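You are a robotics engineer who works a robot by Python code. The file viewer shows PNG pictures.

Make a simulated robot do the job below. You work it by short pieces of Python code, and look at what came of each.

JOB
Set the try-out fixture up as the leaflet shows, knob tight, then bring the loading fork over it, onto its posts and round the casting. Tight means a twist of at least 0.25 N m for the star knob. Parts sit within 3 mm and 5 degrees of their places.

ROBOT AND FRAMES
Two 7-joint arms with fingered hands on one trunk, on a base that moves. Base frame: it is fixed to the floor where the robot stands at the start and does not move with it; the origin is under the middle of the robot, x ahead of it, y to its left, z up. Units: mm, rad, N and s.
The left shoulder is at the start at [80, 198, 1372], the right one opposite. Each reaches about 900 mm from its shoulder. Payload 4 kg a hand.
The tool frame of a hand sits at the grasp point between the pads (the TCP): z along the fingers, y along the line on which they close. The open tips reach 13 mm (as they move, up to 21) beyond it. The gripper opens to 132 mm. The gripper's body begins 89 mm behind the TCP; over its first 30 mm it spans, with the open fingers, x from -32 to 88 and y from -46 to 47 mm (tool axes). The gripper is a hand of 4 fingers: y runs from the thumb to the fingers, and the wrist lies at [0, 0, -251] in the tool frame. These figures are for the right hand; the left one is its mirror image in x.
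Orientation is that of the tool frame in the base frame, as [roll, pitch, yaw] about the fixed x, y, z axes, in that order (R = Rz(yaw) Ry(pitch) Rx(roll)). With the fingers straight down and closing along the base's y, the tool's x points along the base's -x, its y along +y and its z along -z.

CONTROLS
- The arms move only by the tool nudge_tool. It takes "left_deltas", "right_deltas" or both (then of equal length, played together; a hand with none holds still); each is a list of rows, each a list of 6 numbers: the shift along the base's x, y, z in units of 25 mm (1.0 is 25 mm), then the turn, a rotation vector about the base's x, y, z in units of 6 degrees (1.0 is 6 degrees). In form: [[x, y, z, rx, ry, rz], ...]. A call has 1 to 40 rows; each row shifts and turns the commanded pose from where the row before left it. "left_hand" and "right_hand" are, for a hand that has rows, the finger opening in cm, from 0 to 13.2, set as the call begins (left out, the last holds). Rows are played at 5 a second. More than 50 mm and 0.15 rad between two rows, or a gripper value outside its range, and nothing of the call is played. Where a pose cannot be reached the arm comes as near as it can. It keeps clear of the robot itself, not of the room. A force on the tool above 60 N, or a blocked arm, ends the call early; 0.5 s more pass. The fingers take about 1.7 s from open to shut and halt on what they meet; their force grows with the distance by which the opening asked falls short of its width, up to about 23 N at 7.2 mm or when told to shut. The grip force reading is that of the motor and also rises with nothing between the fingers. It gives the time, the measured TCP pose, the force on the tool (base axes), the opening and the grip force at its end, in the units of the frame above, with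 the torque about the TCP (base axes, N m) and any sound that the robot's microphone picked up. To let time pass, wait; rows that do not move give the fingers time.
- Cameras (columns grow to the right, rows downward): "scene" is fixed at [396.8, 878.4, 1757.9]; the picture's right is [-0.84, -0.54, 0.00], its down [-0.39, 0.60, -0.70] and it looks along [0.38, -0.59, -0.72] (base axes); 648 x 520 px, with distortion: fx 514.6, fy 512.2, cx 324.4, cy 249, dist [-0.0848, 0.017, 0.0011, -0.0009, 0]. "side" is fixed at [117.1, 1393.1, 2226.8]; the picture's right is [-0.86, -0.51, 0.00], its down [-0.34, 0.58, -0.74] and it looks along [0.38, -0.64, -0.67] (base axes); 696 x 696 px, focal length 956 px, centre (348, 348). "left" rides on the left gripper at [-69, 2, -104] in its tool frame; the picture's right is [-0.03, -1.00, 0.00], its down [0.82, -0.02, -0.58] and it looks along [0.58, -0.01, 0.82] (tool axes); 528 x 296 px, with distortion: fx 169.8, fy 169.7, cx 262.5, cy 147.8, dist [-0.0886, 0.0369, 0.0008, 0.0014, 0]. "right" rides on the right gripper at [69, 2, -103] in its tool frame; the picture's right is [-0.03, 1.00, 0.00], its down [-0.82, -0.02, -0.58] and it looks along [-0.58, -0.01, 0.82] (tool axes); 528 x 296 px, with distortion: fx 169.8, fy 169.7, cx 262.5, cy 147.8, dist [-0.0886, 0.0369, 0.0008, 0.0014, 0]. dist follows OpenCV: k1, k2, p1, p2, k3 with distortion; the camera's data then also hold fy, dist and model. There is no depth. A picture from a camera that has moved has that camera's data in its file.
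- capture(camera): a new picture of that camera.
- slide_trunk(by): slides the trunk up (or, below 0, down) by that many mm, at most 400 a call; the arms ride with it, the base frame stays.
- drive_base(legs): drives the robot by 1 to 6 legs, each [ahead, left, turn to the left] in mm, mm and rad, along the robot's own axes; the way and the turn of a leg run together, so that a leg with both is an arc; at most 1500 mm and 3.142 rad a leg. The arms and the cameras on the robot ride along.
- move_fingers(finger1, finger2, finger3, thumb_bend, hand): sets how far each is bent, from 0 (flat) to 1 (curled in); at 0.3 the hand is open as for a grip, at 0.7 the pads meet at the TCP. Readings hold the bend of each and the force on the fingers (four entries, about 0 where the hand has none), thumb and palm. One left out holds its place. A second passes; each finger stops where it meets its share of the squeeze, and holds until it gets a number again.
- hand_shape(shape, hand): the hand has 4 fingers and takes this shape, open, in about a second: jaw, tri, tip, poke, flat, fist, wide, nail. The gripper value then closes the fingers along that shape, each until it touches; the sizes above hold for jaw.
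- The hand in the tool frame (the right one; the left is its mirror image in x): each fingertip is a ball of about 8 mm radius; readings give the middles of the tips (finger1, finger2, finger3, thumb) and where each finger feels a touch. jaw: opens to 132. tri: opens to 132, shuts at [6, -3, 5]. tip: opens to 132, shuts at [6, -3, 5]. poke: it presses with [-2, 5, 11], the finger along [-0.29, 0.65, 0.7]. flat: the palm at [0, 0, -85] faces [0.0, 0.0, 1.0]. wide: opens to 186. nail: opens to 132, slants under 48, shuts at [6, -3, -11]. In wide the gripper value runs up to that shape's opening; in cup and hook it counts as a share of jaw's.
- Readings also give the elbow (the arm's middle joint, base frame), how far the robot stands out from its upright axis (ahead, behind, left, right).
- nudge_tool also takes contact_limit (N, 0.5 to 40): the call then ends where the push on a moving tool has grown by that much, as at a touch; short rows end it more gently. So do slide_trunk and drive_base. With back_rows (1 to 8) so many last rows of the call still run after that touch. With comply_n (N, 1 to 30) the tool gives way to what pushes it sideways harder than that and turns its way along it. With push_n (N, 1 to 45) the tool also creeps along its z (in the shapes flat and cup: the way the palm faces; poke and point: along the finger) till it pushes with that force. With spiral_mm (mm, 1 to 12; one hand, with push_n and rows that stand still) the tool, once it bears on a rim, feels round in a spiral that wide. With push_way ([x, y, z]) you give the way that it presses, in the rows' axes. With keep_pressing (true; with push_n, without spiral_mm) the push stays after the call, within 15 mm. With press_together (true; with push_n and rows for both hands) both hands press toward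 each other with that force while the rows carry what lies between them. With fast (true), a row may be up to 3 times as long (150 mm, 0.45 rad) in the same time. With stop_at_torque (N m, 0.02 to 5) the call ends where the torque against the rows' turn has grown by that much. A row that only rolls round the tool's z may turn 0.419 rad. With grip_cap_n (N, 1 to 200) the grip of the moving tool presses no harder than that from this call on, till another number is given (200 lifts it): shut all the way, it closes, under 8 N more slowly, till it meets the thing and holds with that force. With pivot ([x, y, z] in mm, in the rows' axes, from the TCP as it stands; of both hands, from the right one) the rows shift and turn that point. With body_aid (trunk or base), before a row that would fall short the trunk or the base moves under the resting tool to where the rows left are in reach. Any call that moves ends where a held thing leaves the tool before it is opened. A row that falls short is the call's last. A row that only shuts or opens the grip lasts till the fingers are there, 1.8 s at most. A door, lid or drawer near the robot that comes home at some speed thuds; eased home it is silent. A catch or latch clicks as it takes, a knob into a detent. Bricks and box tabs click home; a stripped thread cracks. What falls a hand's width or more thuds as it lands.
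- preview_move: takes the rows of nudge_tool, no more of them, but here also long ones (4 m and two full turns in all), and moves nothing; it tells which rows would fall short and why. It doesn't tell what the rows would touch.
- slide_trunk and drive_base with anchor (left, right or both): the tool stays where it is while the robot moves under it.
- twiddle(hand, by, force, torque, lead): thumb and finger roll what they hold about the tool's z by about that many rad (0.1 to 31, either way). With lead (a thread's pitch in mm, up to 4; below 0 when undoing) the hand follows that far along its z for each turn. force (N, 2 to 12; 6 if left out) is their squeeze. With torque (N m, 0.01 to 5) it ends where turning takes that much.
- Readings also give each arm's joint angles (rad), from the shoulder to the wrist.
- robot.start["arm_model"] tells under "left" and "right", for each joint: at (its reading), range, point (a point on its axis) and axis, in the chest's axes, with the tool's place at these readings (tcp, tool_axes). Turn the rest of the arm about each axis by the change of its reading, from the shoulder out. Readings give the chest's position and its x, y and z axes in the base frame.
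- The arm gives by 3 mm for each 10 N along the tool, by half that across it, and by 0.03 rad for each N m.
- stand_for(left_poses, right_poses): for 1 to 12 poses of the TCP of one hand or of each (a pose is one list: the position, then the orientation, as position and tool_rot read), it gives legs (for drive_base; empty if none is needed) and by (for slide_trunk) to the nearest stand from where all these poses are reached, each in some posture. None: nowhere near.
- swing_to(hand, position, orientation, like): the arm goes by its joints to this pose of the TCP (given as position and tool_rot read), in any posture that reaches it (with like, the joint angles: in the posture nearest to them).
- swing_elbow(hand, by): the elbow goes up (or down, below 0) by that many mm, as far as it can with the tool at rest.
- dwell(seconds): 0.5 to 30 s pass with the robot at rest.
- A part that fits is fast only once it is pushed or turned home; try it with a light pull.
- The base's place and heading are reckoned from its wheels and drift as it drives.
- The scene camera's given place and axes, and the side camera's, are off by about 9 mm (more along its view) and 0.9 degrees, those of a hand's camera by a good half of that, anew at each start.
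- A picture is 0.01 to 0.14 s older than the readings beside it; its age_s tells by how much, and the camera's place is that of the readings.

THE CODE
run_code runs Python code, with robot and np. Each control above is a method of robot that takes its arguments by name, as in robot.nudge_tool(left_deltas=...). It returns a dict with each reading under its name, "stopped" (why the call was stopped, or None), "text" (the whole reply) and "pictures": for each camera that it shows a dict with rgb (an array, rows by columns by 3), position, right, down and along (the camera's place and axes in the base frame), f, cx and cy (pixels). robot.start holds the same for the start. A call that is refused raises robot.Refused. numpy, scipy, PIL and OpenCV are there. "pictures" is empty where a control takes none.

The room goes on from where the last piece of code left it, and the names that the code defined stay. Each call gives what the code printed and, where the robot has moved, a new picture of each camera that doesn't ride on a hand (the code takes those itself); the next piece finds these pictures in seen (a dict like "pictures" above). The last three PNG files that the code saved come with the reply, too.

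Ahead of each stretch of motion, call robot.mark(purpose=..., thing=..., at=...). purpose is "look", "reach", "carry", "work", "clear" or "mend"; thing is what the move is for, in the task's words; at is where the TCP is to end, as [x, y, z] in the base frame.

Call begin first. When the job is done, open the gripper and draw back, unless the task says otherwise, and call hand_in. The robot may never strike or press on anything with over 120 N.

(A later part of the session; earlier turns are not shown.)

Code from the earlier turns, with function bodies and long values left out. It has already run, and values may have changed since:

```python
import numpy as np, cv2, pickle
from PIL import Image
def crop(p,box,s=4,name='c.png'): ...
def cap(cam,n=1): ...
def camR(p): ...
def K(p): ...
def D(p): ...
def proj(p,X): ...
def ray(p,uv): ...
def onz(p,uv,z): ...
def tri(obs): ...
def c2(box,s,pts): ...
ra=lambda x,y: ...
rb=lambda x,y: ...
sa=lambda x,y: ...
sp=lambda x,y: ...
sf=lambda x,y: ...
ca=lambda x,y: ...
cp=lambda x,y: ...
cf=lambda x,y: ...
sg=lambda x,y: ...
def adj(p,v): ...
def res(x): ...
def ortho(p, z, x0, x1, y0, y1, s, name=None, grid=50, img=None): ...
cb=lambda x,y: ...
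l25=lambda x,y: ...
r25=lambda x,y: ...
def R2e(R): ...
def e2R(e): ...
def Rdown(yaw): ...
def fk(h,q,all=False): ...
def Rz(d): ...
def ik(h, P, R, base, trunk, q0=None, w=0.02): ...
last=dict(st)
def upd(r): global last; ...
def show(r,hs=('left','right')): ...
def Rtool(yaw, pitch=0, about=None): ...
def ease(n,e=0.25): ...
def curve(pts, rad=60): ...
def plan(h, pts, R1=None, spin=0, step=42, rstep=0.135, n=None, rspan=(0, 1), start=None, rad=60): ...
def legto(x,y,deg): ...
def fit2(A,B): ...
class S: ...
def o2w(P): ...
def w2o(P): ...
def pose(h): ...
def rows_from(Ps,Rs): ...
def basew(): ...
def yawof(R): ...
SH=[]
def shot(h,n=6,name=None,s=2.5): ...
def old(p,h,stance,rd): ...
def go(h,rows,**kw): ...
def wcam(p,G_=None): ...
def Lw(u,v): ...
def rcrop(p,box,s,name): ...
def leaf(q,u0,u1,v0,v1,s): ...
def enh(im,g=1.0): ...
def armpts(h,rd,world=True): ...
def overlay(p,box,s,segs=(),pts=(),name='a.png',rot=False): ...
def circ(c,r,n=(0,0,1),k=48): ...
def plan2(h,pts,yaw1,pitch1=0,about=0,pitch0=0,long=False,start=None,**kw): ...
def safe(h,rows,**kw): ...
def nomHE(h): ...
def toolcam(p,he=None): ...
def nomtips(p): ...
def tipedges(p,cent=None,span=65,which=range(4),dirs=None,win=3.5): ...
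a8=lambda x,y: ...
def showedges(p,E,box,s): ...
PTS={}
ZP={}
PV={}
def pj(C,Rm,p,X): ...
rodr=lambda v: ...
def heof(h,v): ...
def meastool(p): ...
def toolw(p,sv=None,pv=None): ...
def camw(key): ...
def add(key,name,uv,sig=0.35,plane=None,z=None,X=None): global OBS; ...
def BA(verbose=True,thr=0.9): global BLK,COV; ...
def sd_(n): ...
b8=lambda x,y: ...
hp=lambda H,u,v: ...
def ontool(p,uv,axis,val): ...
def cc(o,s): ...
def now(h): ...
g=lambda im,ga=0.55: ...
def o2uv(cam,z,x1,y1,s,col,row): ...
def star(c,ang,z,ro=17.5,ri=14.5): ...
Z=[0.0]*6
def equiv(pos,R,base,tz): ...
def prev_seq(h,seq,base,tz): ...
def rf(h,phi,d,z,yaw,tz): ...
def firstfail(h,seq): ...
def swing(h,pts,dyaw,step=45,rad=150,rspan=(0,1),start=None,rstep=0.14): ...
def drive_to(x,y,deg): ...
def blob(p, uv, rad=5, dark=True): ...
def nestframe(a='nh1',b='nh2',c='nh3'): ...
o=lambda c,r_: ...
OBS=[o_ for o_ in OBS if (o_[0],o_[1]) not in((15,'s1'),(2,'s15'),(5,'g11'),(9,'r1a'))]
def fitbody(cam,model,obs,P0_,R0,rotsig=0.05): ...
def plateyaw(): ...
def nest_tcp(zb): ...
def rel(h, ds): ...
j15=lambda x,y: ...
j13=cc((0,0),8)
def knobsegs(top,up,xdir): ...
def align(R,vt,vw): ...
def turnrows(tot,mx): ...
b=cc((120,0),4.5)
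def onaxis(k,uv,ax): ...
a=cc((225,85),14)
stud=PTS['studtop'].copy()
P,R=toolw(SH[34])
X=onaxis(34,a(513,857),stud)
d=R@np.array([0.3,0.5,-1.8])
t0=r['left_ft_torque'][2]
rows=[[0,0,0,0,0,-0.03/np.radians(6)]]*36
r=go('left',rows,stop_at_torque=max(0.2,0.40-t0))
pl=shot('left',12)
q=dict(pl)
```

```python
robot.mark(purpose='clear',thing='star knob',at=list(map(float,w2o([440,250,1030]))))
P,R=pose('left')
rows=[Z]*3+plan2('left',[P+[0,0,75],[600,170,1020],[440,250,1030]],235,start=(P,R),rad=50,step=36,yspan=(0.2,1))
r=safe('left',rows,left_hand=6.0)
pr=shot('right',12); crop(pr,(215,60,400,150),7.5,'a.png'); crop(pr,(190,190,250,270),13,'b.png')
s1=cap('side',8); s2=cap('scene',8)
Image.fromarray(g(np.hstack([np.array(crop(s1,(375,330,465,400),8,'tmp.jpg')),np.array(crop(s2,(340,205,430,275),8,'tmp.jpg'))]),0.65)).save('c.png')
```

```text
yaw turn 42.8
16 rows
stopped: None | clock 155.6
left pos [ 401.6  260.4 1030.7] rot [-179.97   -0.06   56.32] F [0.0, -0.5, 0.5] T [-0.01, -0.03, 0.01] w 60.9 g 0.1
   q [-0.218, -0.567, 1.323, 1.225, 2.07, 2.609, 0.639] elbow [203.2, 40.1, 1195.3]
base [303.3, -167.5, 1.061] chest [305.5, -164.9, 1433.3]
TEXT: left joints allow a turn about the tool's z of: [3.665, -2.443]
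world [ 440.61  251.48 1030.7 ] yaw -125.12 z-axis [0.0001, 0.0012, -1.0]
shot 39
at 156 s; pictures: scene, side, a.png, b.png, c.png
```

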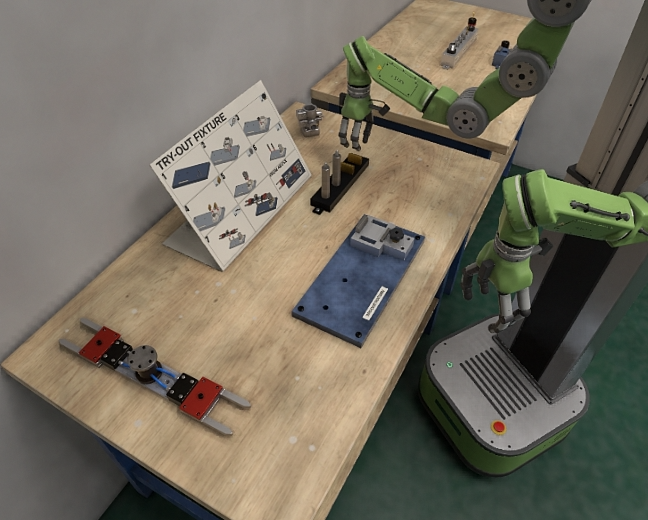

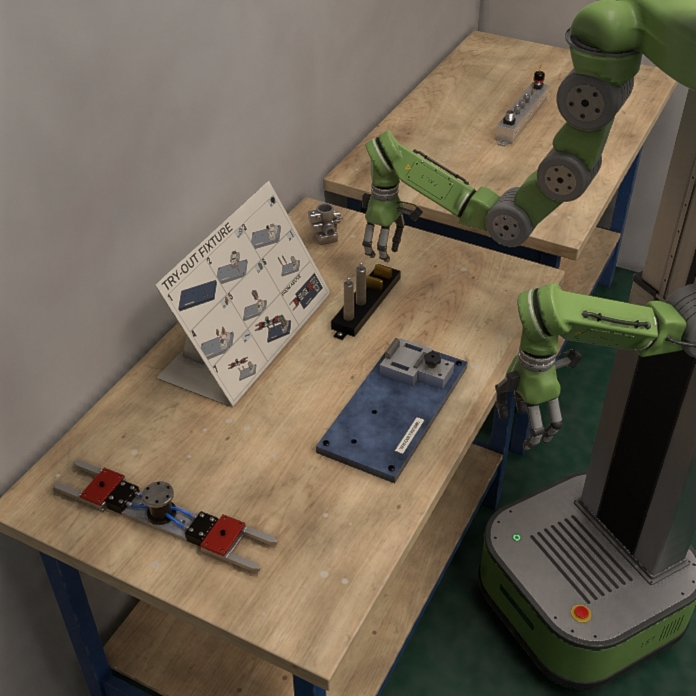

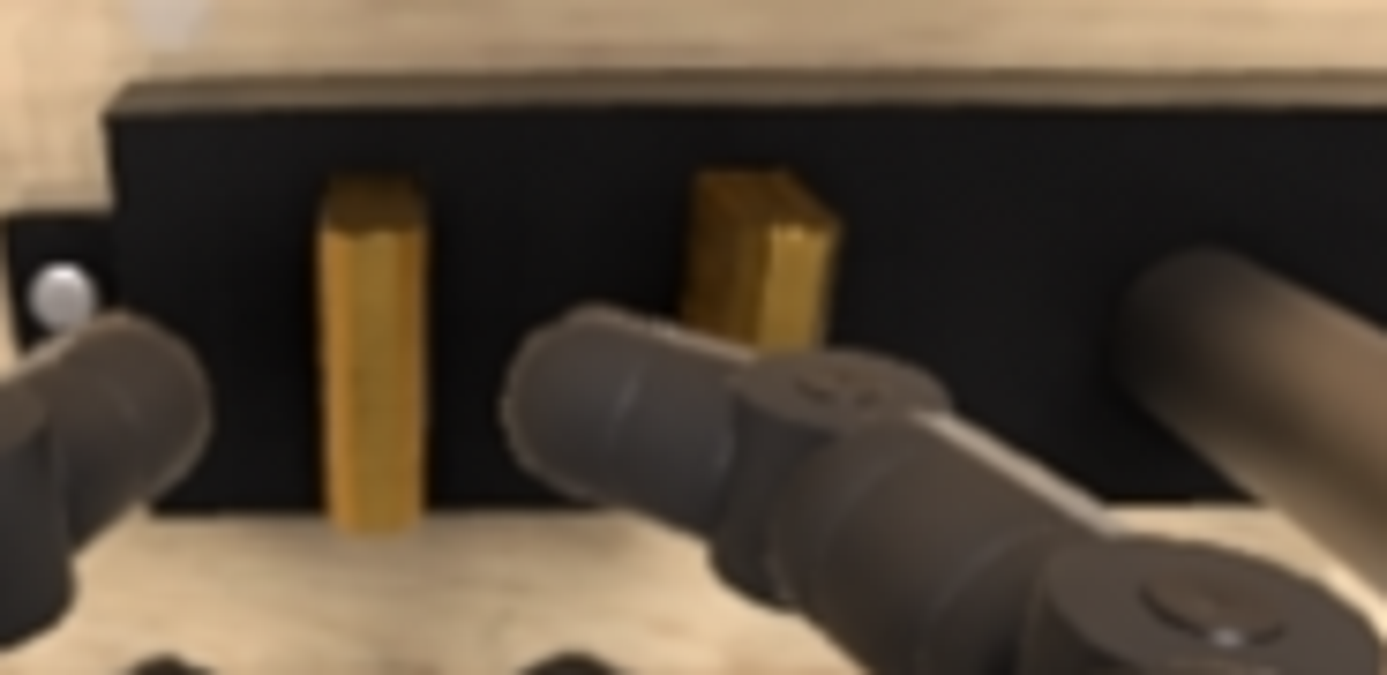

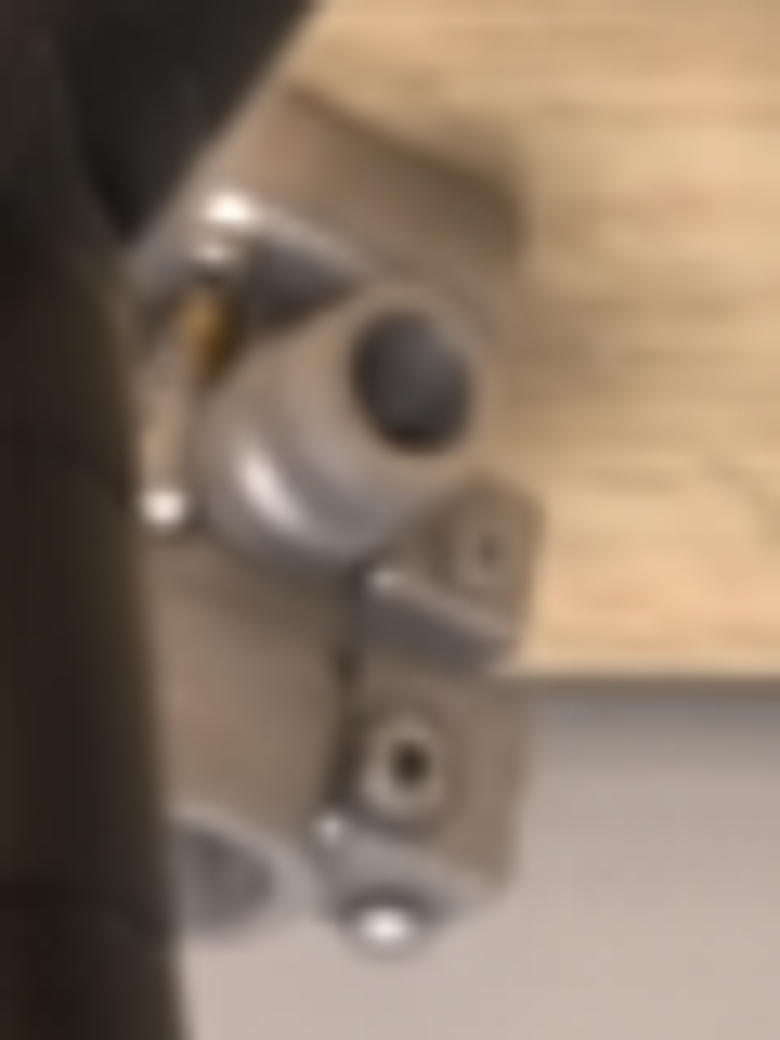

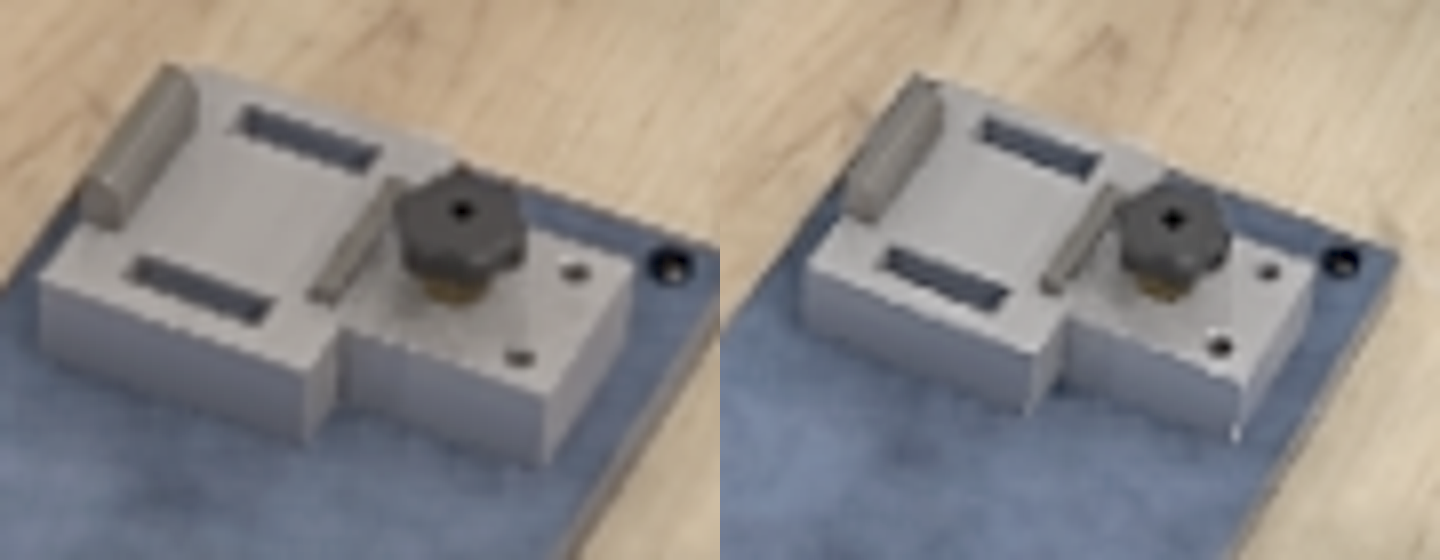

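```python
a=cc((215,60),7.5); p=SH[39]
add(39,'k1',blob(p,l25(345,30),7),0.6); add(39,'s13',blob(p,l25(680,529),4,False),0.5); add(39,'s18',blob(p,l25(594,151),7,False),0.5,'t'); add('side','s18',sa(563,508),0.5); add('scene','s18',ca(543,462),0.5); add(15,'s18',l25(247,290),0.7)
add(39,'rk1',a(104,120),0.4,'rk',862); add(15,'rk1',l25(180,289),0.7); add('side','rk1',sa(553,455),0.5); add('scene','rk1',ca(535,412),0.5)
add(39,'rk2',l25(1200,178),0.5,'rk'); add('side','rk2',sa(323,742),0.5); add('scene','rk2',ca(303,696),0.5)
add(39,'rk3',a(152,517),0.4,'rk'); add(15,'rk3',l25(3,276),0.9)
add(39,'J2n',a(374,233),0.3,'jt',888); add(39,'J2f',a(377,533),0.3,'jt'); add(39,'J1n',a(793,231),0.3,'jt')
add(15,'J2n',j15(570,452),0.7); add(15,'J2f',j15(1068,488),0.7); add(15,'J1n',j15(298,128),0.7); add(15,'J1f',j15(675,158),0.7,'jt')
add(13,'J1n',j13(357,387),0.6); add(13,'J1f',j13(251,552),0.6)
add(39,'post2',l25(1230,440),1.5)
BA()
for n in('J1n','J1f','J2n','J2f','post1','post2','rk1','rk2','rk3'): print(n,PTS[n],sd_(n))
P,R=toolw(SH[39]); print(P,yawof(R),R[:,2],PV[39])
print('jaw width',onz(camw(39),[a(321,260),a(427,260),a(325,500),a(425,500)],ZP['jt']-4), 'flat',onz(camw(39),[a(352,233),a(396,233)],ZP['jt']))
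print('slot depth',[ (onaxis(28,b(*uv),PTS[n])-PTS[n]) for uv,n in(((253,241),'PnsA4'),((262,172),'PnsA1'))])
print('knuckles',ontool(p,[l25(941,350),l25(999,365),l25(828,277)],0,28),ontool(p,[l25(999,365),l25(1127,665)],0,18))
```

```text
it 11 cost 952.2 nobs 369 tip r,dz [ 8.35 -0.1 ]
left [ 6.29 -2.03  5.62] [-0.63 -0.34  0.18] sd [0.29 0.2  0.45] [0.06 0.09 0.06]
right [-4.7  -0.26  3.16] [ 0.54  0.2  -0.28] sd [0.31 0.25 0.48] [0.06 0.07 0.06]
stance [32.95  1.23 -1.43] planes {'t': 840.0, 'n': 867.5, 'p': 859.7, 'b': 861.1, 'L': 1104.5, 'f': 912.2, 'r': 869.0, 'o': 973.8, 'red': 863.6, 'knz': 865.7, 'pn': 887.4, 'rk': 863.4, 'jt': 887.2}
outliers [('side', 's18', [2.8, -0.7]), ('scene', 's18', [2.3, 0.1]), (2, 'pc4', [-1.6, -0.1]), (7, 'r1d', [-1.1, -0.5]), (8, 'kn2', [1.0, -1.2]), (12, 's16', [-1.0, 0.4]), (13, 'post2', [2.0, 1.0]), (14, 'L3', [-1.0, -1.2]), (15, 's17', [1.0, -0.3]), (15, 's18', [2.1, -3.6]), (15, 'rk1', [-2.5, 1.7]), (15, 'J1n', [-0.5, -1.3]), (16, 's17', [-1.7, 0.2]), (20, 'Pnw4', [1.0, -0.7]), (21, 's16', [1.6, 0.8]), (27, 'lab3', [57.6, -17.4]), (32, 'b4', [-0.7, 2.2]), (32, 'pc4', [-0.8, 3.3]), (32, 'PnsA4', [-0.3, -1.6]), (39, 's13', [-85.4, -23.1]), (39, 's18', [1.3, 1.3]), (39, 'post2', [-1.6, 0.5])]
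J1n [ 938.92 -144.6   887.15] [1.25 1.19 0.66]
J1f [ 978.42 -142.28  887.18] [1.43 1.29 0.67]
J2n [ 941.34 -193.47  887.18] [1.29 1.18 0.67]
J2f [ 981.09 -191.52  887.18] [1.35 1.23 0.67]
post1 [951.7  -17.56 973.78] [1.32 1.4  0.63]
post2 [954.59 -78.1  973.81] [1.23 1.28 0.62]
rk1 [ 934.15 -228.69  863.39] [1.33 1.2  0.72]
rk2 [921.09   9.54 863.44] [1.22 1.37 0.72]
rk3 [ 992.91 -225.7   863.42] [1.45 1.27 0.73]
[ 962.73 -193.84  935.71] 3.0570635077988233 [-0.  0. -1.] [-0.51  1.   -0.63 -0.    0.   -0.  ]
jaw width [[ 945.98 -199.75  883.17]
 [ 945.54 -186.99  883.17]
 [ 978.55 -198.66  883.17]
 [ 978.05 -185.25  883.17]] flat [[ 941.43 -196.09  887.17]
 [ 941.25 -190.99  887.17]]
slot depth [array([  0.13,  -0.19, -14.35]), array([ -0.91,   1.93, -13.32])]
knuckles [[ 28.    46.79 -42.68]
 [ 28.    53.63 -47.1 ]
 [ 28.    37.84 -12.77]] [[ 18.    67.73 -32.77]
 [ 18.    45.87 -83.22]]
at 156 s; pictures: none, as the robot has not moved
```

```python
bad={(27,'lab3'),(39,'s13'),(15,'s18'),(15,'rk1'),(13,'post2'),(39,'post2'),(21,'s16'),(16,'s17'),(2,'pc4')}
OBS=[o_ for o_ in OBS if (o_[0],o_[1]) not in bad and o_[0]!=32 and o_[1]!='s18']; BA()
J2=(PTS['J2n']+PTS['J2f'])/2; J1=(PTS['J1n']+PTS['J1f'])/2; P,R=toolw(SH[39]); print(J2,J1,P,PTS['J2f']-PTS['J2n'])
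Tj=J2+[0,0,-8.5+5]
robot.mark(purpose='reach',thing='brass jaw',at=list(map(float,w2o(Tj))))
r=safe('right',plan('right',[[Tj[0],Tj[1],915],Tj],R1=Rdown(3),start=(P,R),step=9,rad=8),contact_limit=4)
pr=shot('right',12); crop(pr,(205,85,325,185),11,'a.png'); crop(pr,(0,0,528,296),2.5,'b.png')
```

```text
it 3 cost 291.4 nobs 350 tip r,dz [ 8.33 -0.11]
left [ 6.25 -2.06  5.61] [-0.64 -0.32  0.18] sd [0.3  0.2  0.45] [0.06 0.09 0.06]
right [-4.57 -0.3   3.03] [ 0.53  0.19 -0.29] sd [0.31 0.26 0.48] [0.06 0.07 0.06]
stance [32.88  1.27 -1.43] planes {'t': 839.7, 'n': 867.7, 'p': 859.7, 'b': 861.1, 'L': 1104.5, 'f': 911.9, 'r': 868.8, 'o': 972.7, 'red': 863.4, 'knz': 865.5, 'pn': 887.4, 'rk': 864.3, 'jt': 887.7}
outliers [(6, 'r1d', [0.9, -0.3]), (7, 'r1d', [-1.1, -0.5]), (8, 'kn2', [1.0, -1.3]), (14, 'L3', [-1.0, -1.4]), (15, 'J1n', [-0.5, -1.0]), (20, 'Pnw1', [-0.9, -0.2]), (20, 'Pnw4', [0.9, -0.8])]
[ 960.75 -192.31  887.71] [ 958.12 -143.46  887.71] [ 962.37 -193.64  936.16] [39.75  1.99 -0.01]
7 rows
stopped: None | clock 158.8
right pos [ 934.2 -171.2  883.8] rot [ 179.91   -0.23 -175.44] F [0.9, -0.7, 0.1] T [0.0, -0.01, 0.0] w 25.7 g 0.0
   q [1.016, 0.168, 0.127, 1.454, 2.379, 2.183, 0.773] elbow [627.6, -188.2, 1117.8]
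base [303.3, -167.5, 1.061] chest [305.4, -164.8, 1433.3]
TEXT: right joints allow a turn about the tool's z of: [2.094, -3.84]
world [ 962.52 -193.22  883.8 ] yaw 3.13 z-axis [-0.0041, 0.0014, -1.0]
shot 40
at 159 s; pictures: scene, side, a.png, b.png
```

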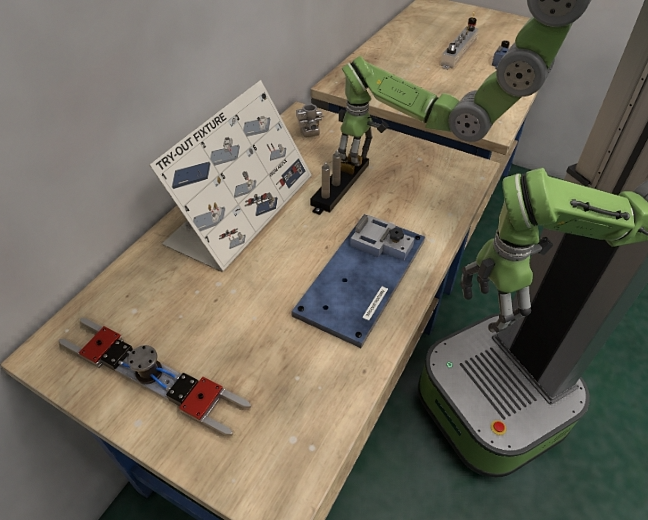

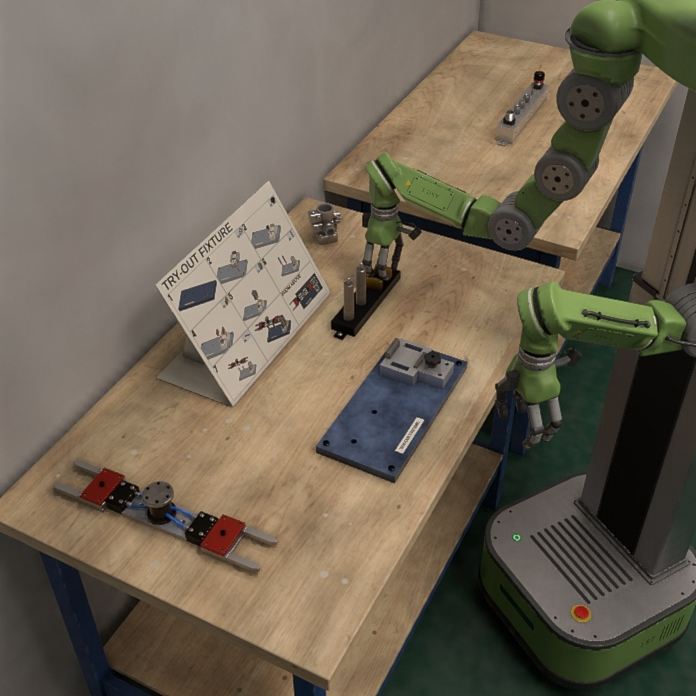

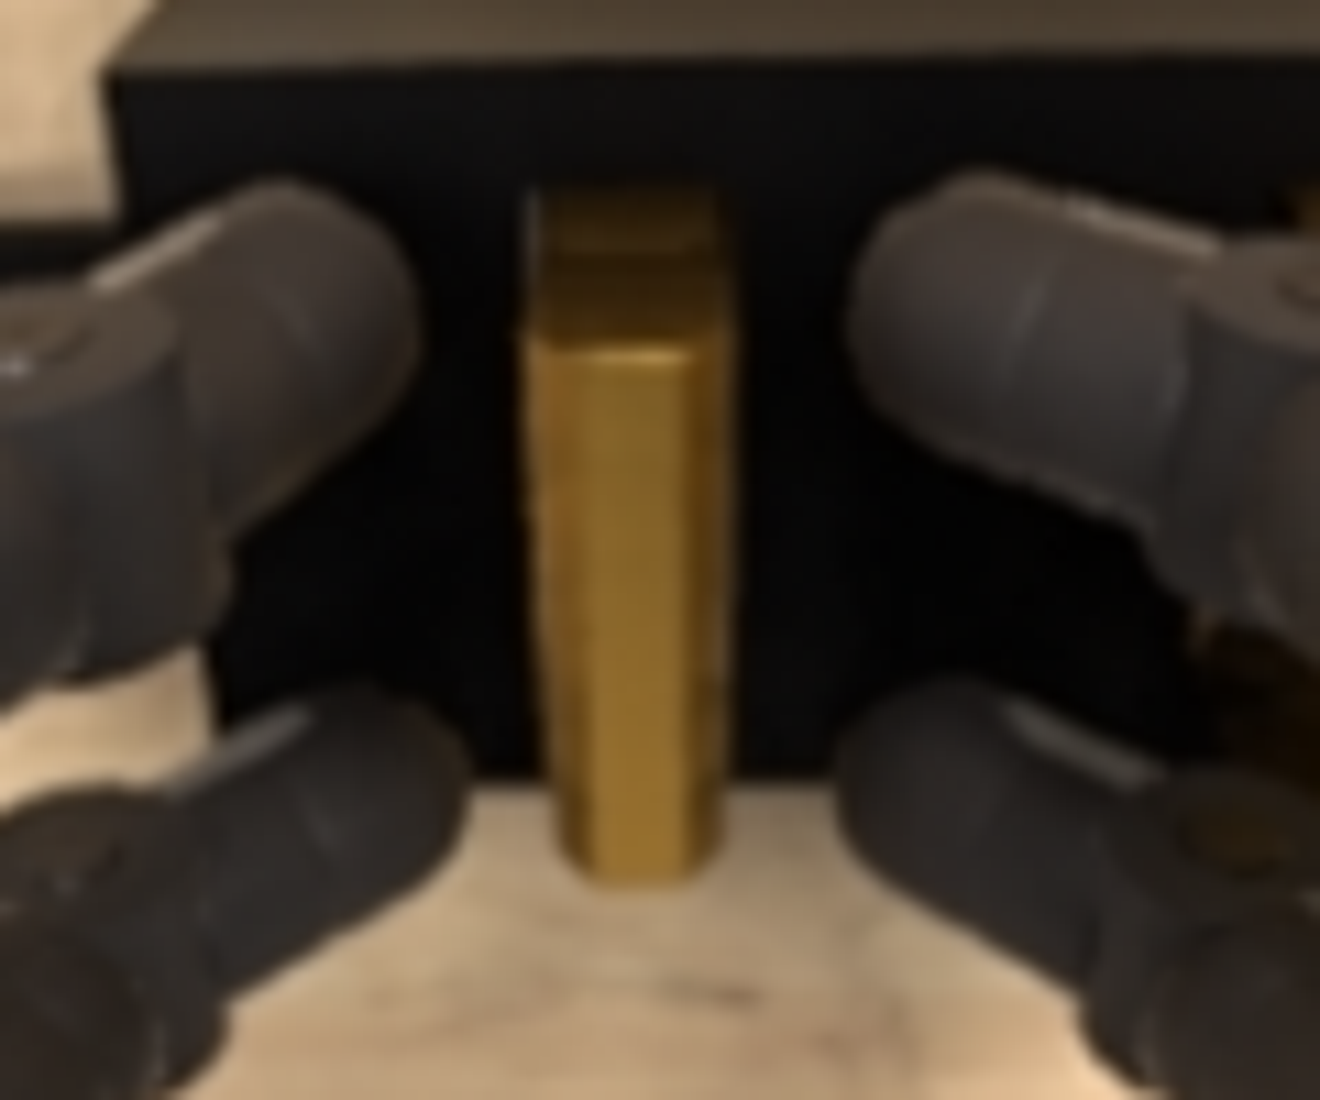

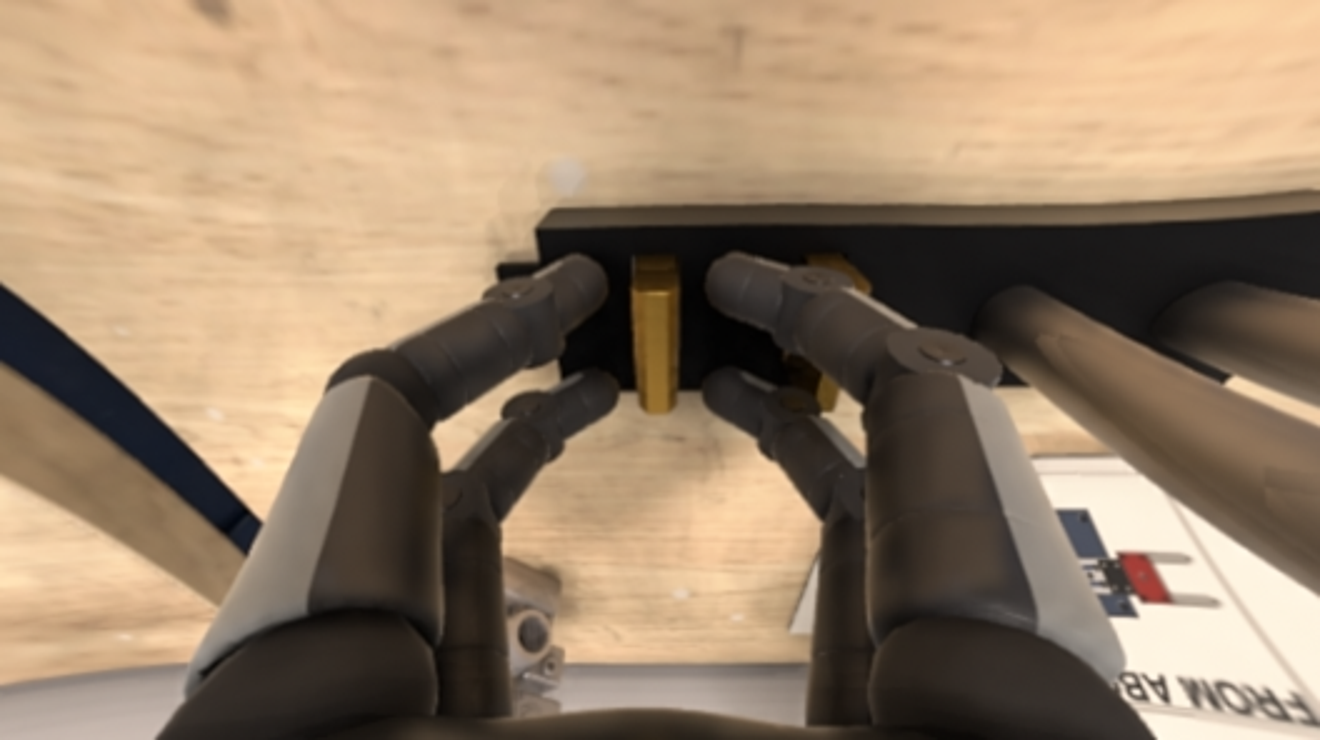

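```python
import inspect
pr=shot('right',8,'a.png')
crop(pr,(205,65,325,205),7,'b.png')
print(now('right')); print(pose('right'))
print(last.keys())
print({k:v for k,v in last.items() if k not in ('pictures','text')})
```

```text
shot 41
(array([ 962.74, -192.66,  883.9 ]), array([[-1.  , -0.05, -0.  ],
       [-0.05,  1.  ,  0.  ],
       [ 0.  ,  0.  , -1.  ]]))
(array([ 962.52, -193.22,  883.8 ]), array([[-1.  , -0.05, -0.  ],
       [-0.05,  1.  ,  0.  ],
       [ 0.  ,  0.  , -1.  ]]))
dict_keys(['stopped', 'text', 'clock', 'left_position', 'left_tool_rot', 'left_contact_force', 'left_ft_torque', 'left_grip_width', 'left_grasp_force', 'left_shape', 'left_bend', 'left_finger forces', 'left_fingertips', 'left_joint angles', 'left_elbow', 'right_position', 'right_tool_rot', 'right_contact_force', 'right_ft_torque', 'right_grip_width', 'right_grasp_force', 'right_shape', 'right_bend', 'right_finger forces', 'right_fingertips', 'right_joint angles', 'right_elbow', 'trunk travel left (down, up)', 'robot x, y, heading', 'stands out', 'chest position', 'chest axes', 'pictures', 'arm_model', 'cut short', "left joints allow a turn about the tool's z of", 'left_mean force', 'left_touch', 'right_mean force', "right joints allow a turn about the tool's z of", 'right_touch', 'stopped in row 16 (right hand)', 'stopped in row 10 (left hand)', 'stopped in row 6 (left hand)', 'stopped in row 31 (left hand)'])
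{'stopped': None, 'clock': 158.8, 'left_position': [401.4, 259.7, 1033.2], 'left_tool_rot': [-3.138, 0.0, 0.983], 'left_contact_force': [-0.4, 0.0, -0.4], 'left_ft_torque': [-0.01, 0.01, 0.03], 'left_grip_width': 60.9, 'left_grasp_force': 0.0, 'left_shape': 'tip', 'left_bend': [0.52, 0.52, 0.52, 0.52], 'left_finger forces': [0.1, 0.0, 0.0, 0.1, 0.0, 0.1], 'left_fingertips': [[-17.9, 38.0, 4.9], [17.5, 37.7, 5.2], [17.8, -37.8, 6.0], [-18.0, -38.6, 5.3]], 'left_joint angles': [-0.222, -0.569, 1.333, 1.218, 2.061, 2.618, 0.632], 'left_elbow': [202.1, 38.2, 1194.2], 'right_position': [934.2, -171.2, 883.8], 'right_tool_rot': [3.14, -0.004, -3.062], 'right_contact_force': [0.9, -0.7, 0.1], 'right_ft_torque': [0.0, -0.01, 0.0], 'right_grip_width': 25.7, 'right_grasp_force': 0.0, 'right_shape': 'jaw', 'right_bend': [0.62, 0.62, 0.62, 0.62], 'right_finger forces': [0.1, 0.0, 0.1, 0.1, 0.0, 0.1], 'right_fingertips': [[18.6, 20.9, 5.1], [-18.6, 20.1, 4.7], [-17.8, -21.8, 5.3], [18.8, -20.2, 6.3]], 'right_joint angles': [1.016, 0.168, 0.127, 1.454, 2.379, 2.183, 0.773], 'right_elbow': [627.6, -188.2, 1117.8], 'trunk travel left (down, up)': [-842.0, -3.0], 'robot x, y, heading': [303.3, -167.5, 1.061], 'stands out': [480.0, 275.0, 280.0, 610.0], 'chest position': [305.4, -164.8, 1433.3], 'chest axes': [[0.4868, 0.8735, -0.0014], [-0.8735, 0.4868, 0.0011], [0.0016, 0.0006, 1.0]], 'arm_model': {'left': {'at': [-0.32132, -0.73758, 1.41023, 1.346, 1.97763, 2.71713, -2.41344], 'range': [[-1.8675, 1.8675], [-1.15192, 2.16421], [-0.45379, 1.65806], [0.03491, 2.56563], [-2.86234, 2.86234], [-2.86234, 2.86234], [-3.00197, 3.00197]], 'point': [[78.4, 197.9, 100.2], [78.5, 197.9, 0.2], [-28.5, 233.5, -124.3], [97.6, 191.5, -233.0], [195.9, 158.8, -223.1], [373.3, 99.8, -133.0], [373.4, 99.8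, -203.0]], 'axis': [[-0.0011, 0.0003, 1.0], [-0.3157, -0.9488, -0.0001], [-0.3157, -0.9488, -0.0001], [-0.3157, -0.9488, -0.0001], [-0.8547, 0.2845, -0.4342], [-0.6469, 0.5764, 0.4993], [-0.0011, 0.0003, 1.0]], 'slides': [False, False, False, False, False, False, False], 'tcp': [373.6, 99.7, -384.3], 'tool_axes': [[-1.0, -0.0001, -0.0011], [-0.0001, 1.0, -0.0003], [0.0011, -0.0003, -1.0]]}, 'right': {'at': [0.16458, -0.67719, 1.30865, 1.4289, 1.84726, 2.85972, 0.11188], 'range': [[-1.8675, 1.8675], [-1.15192, 2.16421], [-0.45379, 1.65806], [0.03491, 2.56563], [-2.86234, 2.86234], [-2.86234, 2.86234], [-3.00197, 3.00197]], 'point': [[78.4, -197.2, 100.3], [78.5, -197.2, 0.3], [-25.2, -180.0, -130.7], [101.5, -201.0, -244.9], [203.2, -217.9, -230.6], [383.7, -247.9, -132.9], [383.8, -247.9, -202.9]], 'axis': [[0.0011, -0.0003, -1.0], [-0.1638, -0.9865, 0.0001], [-0.1638, -0.9865, 0.0001], [-0.1638, -0.9865, 0.0001], [0.8701, -0.1445, 0.4712], [0.8611, 0.0965, -0.4991], [0.0012, -0.0002, -1.0]], 'slides': [False, False, False, False, False, False, False], 'tcp': [384.0, -247.9, -384.2], 'tool_axes': [[-1.0, 0.0, -0.0012], [0.0, 1.0, -0.0002], [0.0012, -0.0002, -1.0]]}}, 'cut short': 'leg 1', "left joints allow a turn about the tool's z of": [3.665, -2.443], 'left_mean force': [-2.73, 1.87, 0.62], 'left_touch': [[-15.0, 12.7, 1.4], [13.9, 5.5, 1.4], [13.9, -7.2, 3.0], [-18.8, -6.5, 2.2]], 'right_mean force': [-0.11, -0.08, -0.12], "right joints allow a turn about the tool's z of": [2.094, -3.84], 'right_touch': [[18.5, 48.2, 5.3], [-18.6, 47.4, 4.8], [-18.2, -50.0, 4.4], [18.4, -48.6, 4.2]], 'stopped in row 16 (right hand)': "the force on the tool changed by as much as was asked; the commanded pose now lies on the row's line, as far along as the tool got", 'stopped in row 10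 (left hand)': "the force on the tool changed by as much as was asked; the commanded pose now lies on the row's line, as far along as the tool got", 'stopped in row 6 (left hand)': 'the torque grew by the amount asked; the commanded pose is now the measured one', 'stopped in row 31 (left hand)': 'the torque grew by the amount asked; the commanded pose is now the measured one'}
at 159 s; pictures: a.png, b.png
```

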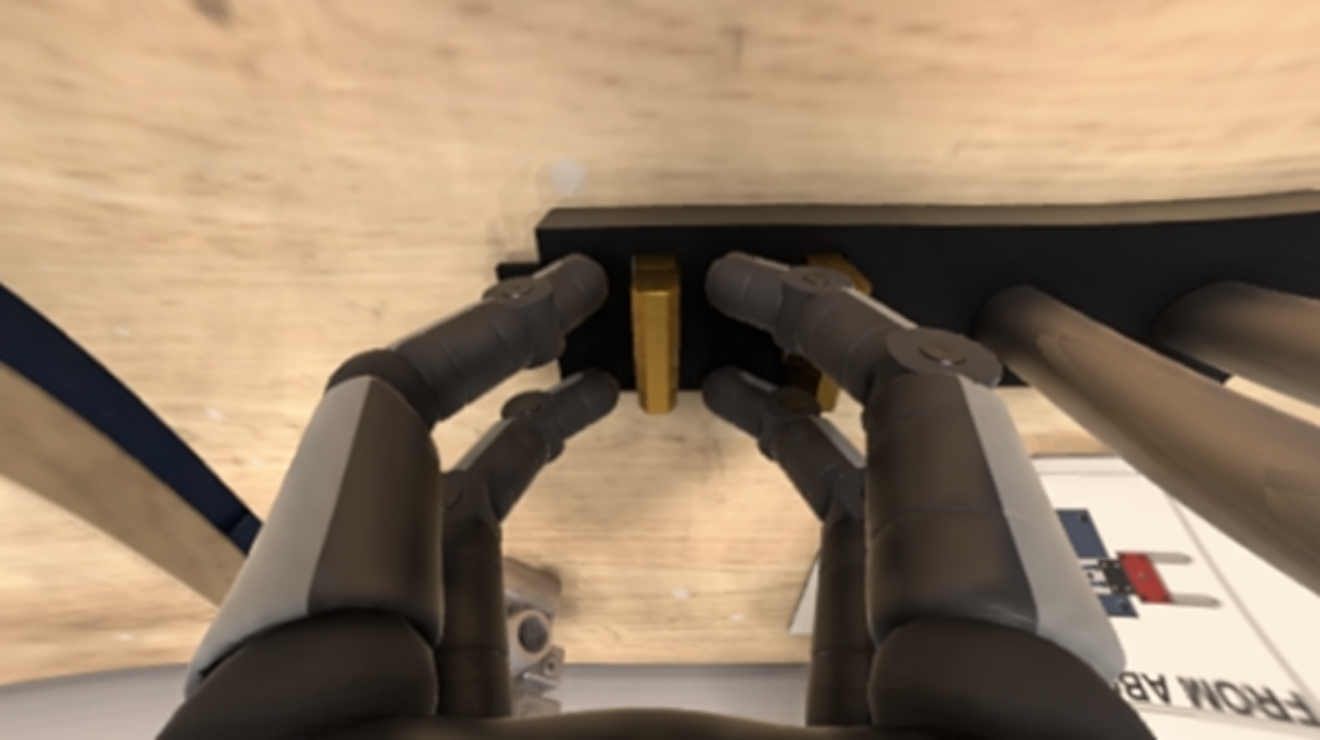

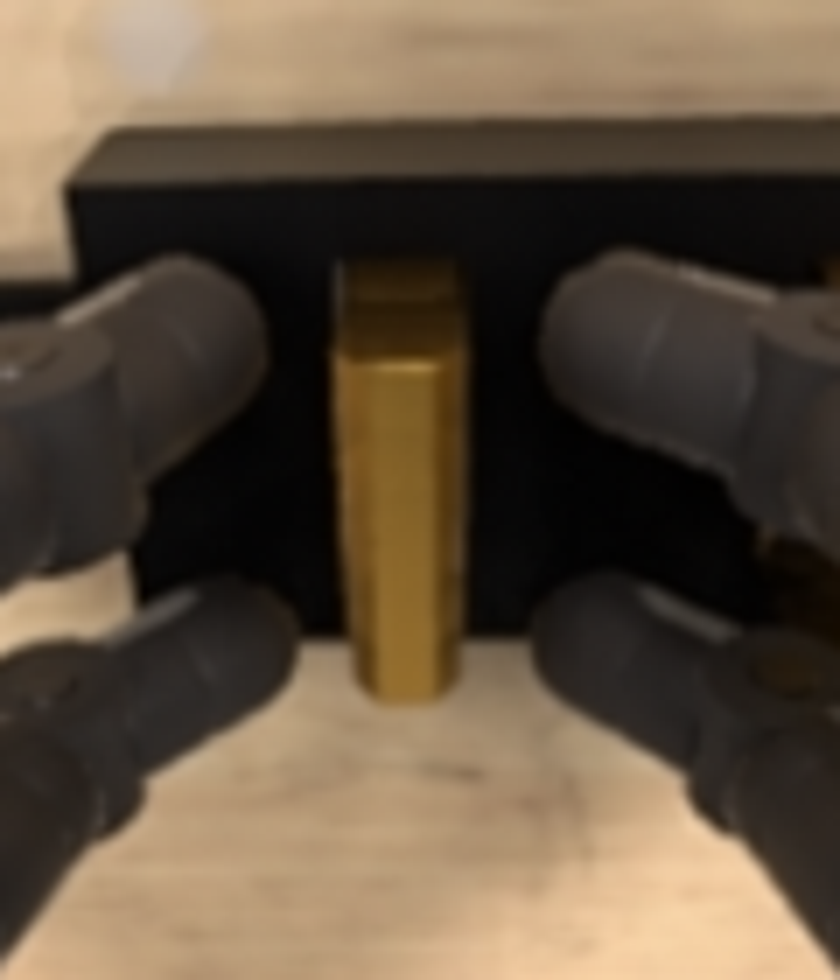

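```python
c=cc((205,65),7)
k=41
add(k,'J2n',c(402,359),0.5); add(k,'J2f',c(405,704),0.5); add(k,'rk1',c(67,186),0.5)
BA(False)
print(now('right'))
for n_ in ['J2n','J2f','J1n','J1f','rk1','post2']: print(n_,PTS[n_].round(1))
P,R=now('right')
for n_ in ['J2n','J2f']: print(n_,(R.T@(PTS[n_]-P)).round(1))
for zz in (-3,-4,-5): print(zz,ontool(pr,[c(402,359),c(405,704)],2,zz))
tc=toolcam(pr)
tips=np.array(last['right_fingertips'])
segs=[]
uv=proj(tc,tips); print(uv, (uv-[205,65]+.5)*7)
from PIL import Image, ImageDraw
im=Image.open('b.png').convert('RGB'); d=ImageDraw.Draw(im)
for t,u in zip(tips,uv):
    dist=np.linalg.norm(t-np.array(tc['position'])); r=8/dist*169.8*7
    x,y=(u-[205,65]+.5)*7
    d.ellipse([x-r,y-r,x+r,y+r],outline=(0,255,0))
im.save('c.png')
```

```text
(array([ 962.44, -192.21,  883.92]), array([[-1.  , -0.05, -0.  ],
       [-0.05,  1.  ,  0.  ],
       [ 0.  ,  0.  , -1.  ]]))
J2n [ 941.2 -193.4  887.7]
J2f [ 980.8 -191.5  887.7]
J1n [ 938.6 -144.6  887.7]
J1f [ 978.1 -142.4  887.7]
rk1 [ 934.  -228.1  864.2]
post2 [955.  -76.9 972.7]
J2n [21.3 -0.  -3.7]
J2f [-18.4  -0.3  -3.9]
-3 [[ 20.86  -0.09  -3.  ]
 [-19.2   -0.66  -3.  ]]
-4 [[ 21.31  -0.07  -4.  ]
 [-18.33  -0.63  -4.  ]]
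-5 [[ 21.77  -0.05  -5.  ]
 [-17.46  -0.61  -5.  ]]
[[293.87 113.48]
 [288.96 157.83]
 [235.77 157.1 ]
 [232.4  113.45]] [[625.61 342.88]
 [591.24 653.32]
 [218.86 648.22]
 [195.31 342.65]]
at 159 s; pictures: c.png
```

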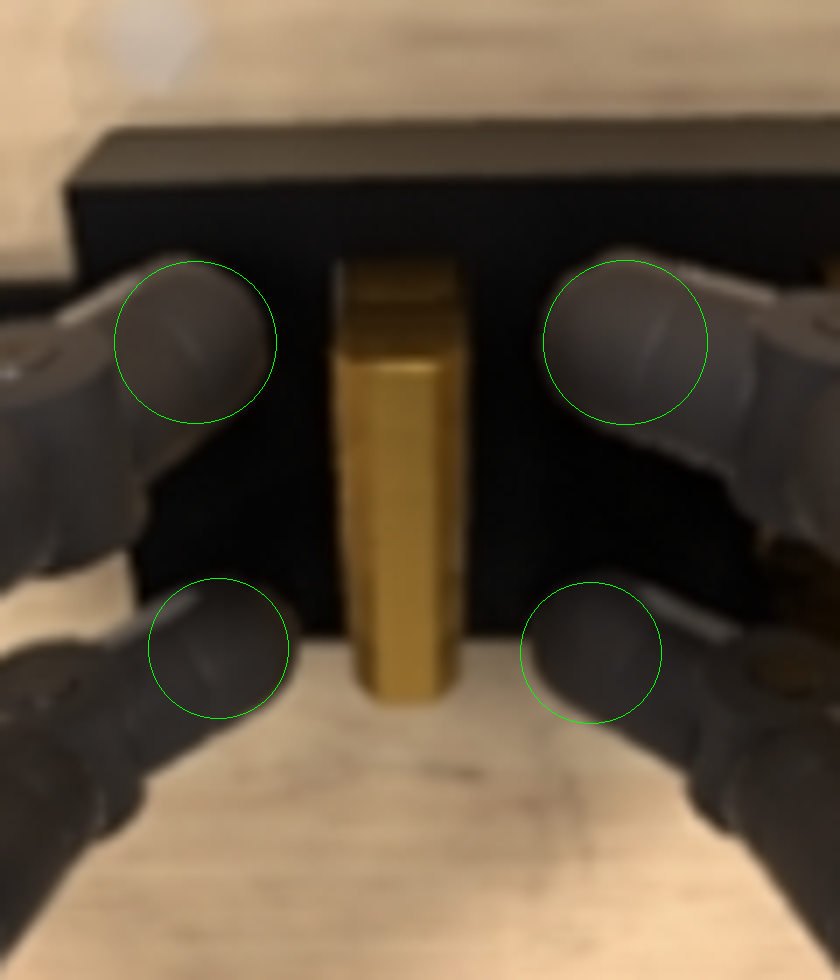

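```python
robot.mark(purpose='reach',thing='brass jaw',at=list(map(float,w2o(np.array([961.3,-192.3,883.9])))))
rows=rel('right',[[-1.1,-0.1,0]])+[Z]*6
r=go('right',rows,right_hand=0,grip_cap_n=12)
print(r['text'])
pr=shot('right',6,'a.png')
crop(pr,(205,65,325,205),7,'b.png')
```

```text
stopped: None | clock 160.3
right pos [ 932.1 -172.   882.5] rot [-179.97   -0.23 -175.44] F [0.2, -1.3, -0.3] T [-0.03, 0.05, 0.05] w 7.3 g 11.7
   q [1.018, 0.162, 0.129, 1.459, 2.379, 2.183, 0.771] elbow [624.7, -186.4, 1118.1]
base [303.3, -167.5, 1.061] chest [305.6, -165.3, 1433.3]
TEXT: right joints allow a turn about the tool's z of: [2.094, -3.84]
world [ 960.51 -193.89  882.5 ] yaw 3.13 z-axis [-0.004, -0.0008, -1.0]
clock: 160.3
left_position: [401.6, 259.4, 1033.4]
left_tool_rot: [-3.138, 0.0, 0.983]
left_contact_force: [0.2, -0.2, 0.4]
left_mean force: [0.16, 0.26, 0.21]
left_ft_torque: [0.01, 0.02, -0.01]
left_grip_width: 60.9
left_grasp_force: 0.0
left_shape: tip
left_bend: [0.52, 0.52, 0.52, 0.52]
left_finger forces: [0.1, 0.0, 0.0, 0.0, 0.1, 0.0]
left_fingertips: [[-17.9, 38.0, 4.9], [17.5, 37.7, 5.2], [17.8, -37.8, 6.0], [-18.0, -38.6, 5.3]]
left_joint angles: [-0.22, -0.569, 1.335, 1.218, 2.061, 2.62, 0.632]
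left_elbow: [202.1, 38.2, 1194.2]
right_position: [932.1, -172.0, 882.5]
right_tool_rot: [-3.141, -0.004, -3.062]
right_contact_force: [0.2, -1.3, -0.3]
right_mean force: [-0.01, -0.49, 0.18]
right_ft_torque: [-0.03, 0.05, 0.05]
right_grip_width: 7.3
right_grasp_force: 11.7
right_shape: jaw
right_bend: [0.67, 0.68, 0.69, 0.69]
right_finger forces: [10.0, 9.8, 9.6, 0.1, 11.6, 0.0]
right_fingertips: [[18.2, 12.9, 5.1], [-18.0, 11.5, 5.4], [-18.0, -10.0, 4.2], [19.9, -9.2, 5.6]]
right_touch: [[19.3, 7.7, 4.2], [-16.9, 6.8, 3.8], [-19.1, -5.0, 5.4], [17.8, -4.3, 4.8]]
right_joint angles: [1.018, 0.162, 0.129, 1.459, 2.379, 2.183, 0.771]
right_elbow: [624.7, -186.4, 1118.1]
right joints allow a turn about the tool's z of: [2.094, -3.84]
trunk travel left (down, up): [-842.0, -3.0]
robot x, y, heading: [303.3, -167.5, 1.061]
stands out: [480.0, 275.0, 280.0, 605.0]
chest position: [305.6, -165.3, 1433.3]
chest axes: [[0.4869, 0.8735, -0.0011], [-0.8735, 0.4869, 0.0014], [0.0017, 0.0003, 1.0]]
shot 42
at 160 s; pictures: scene, side, a.png, b.png
```

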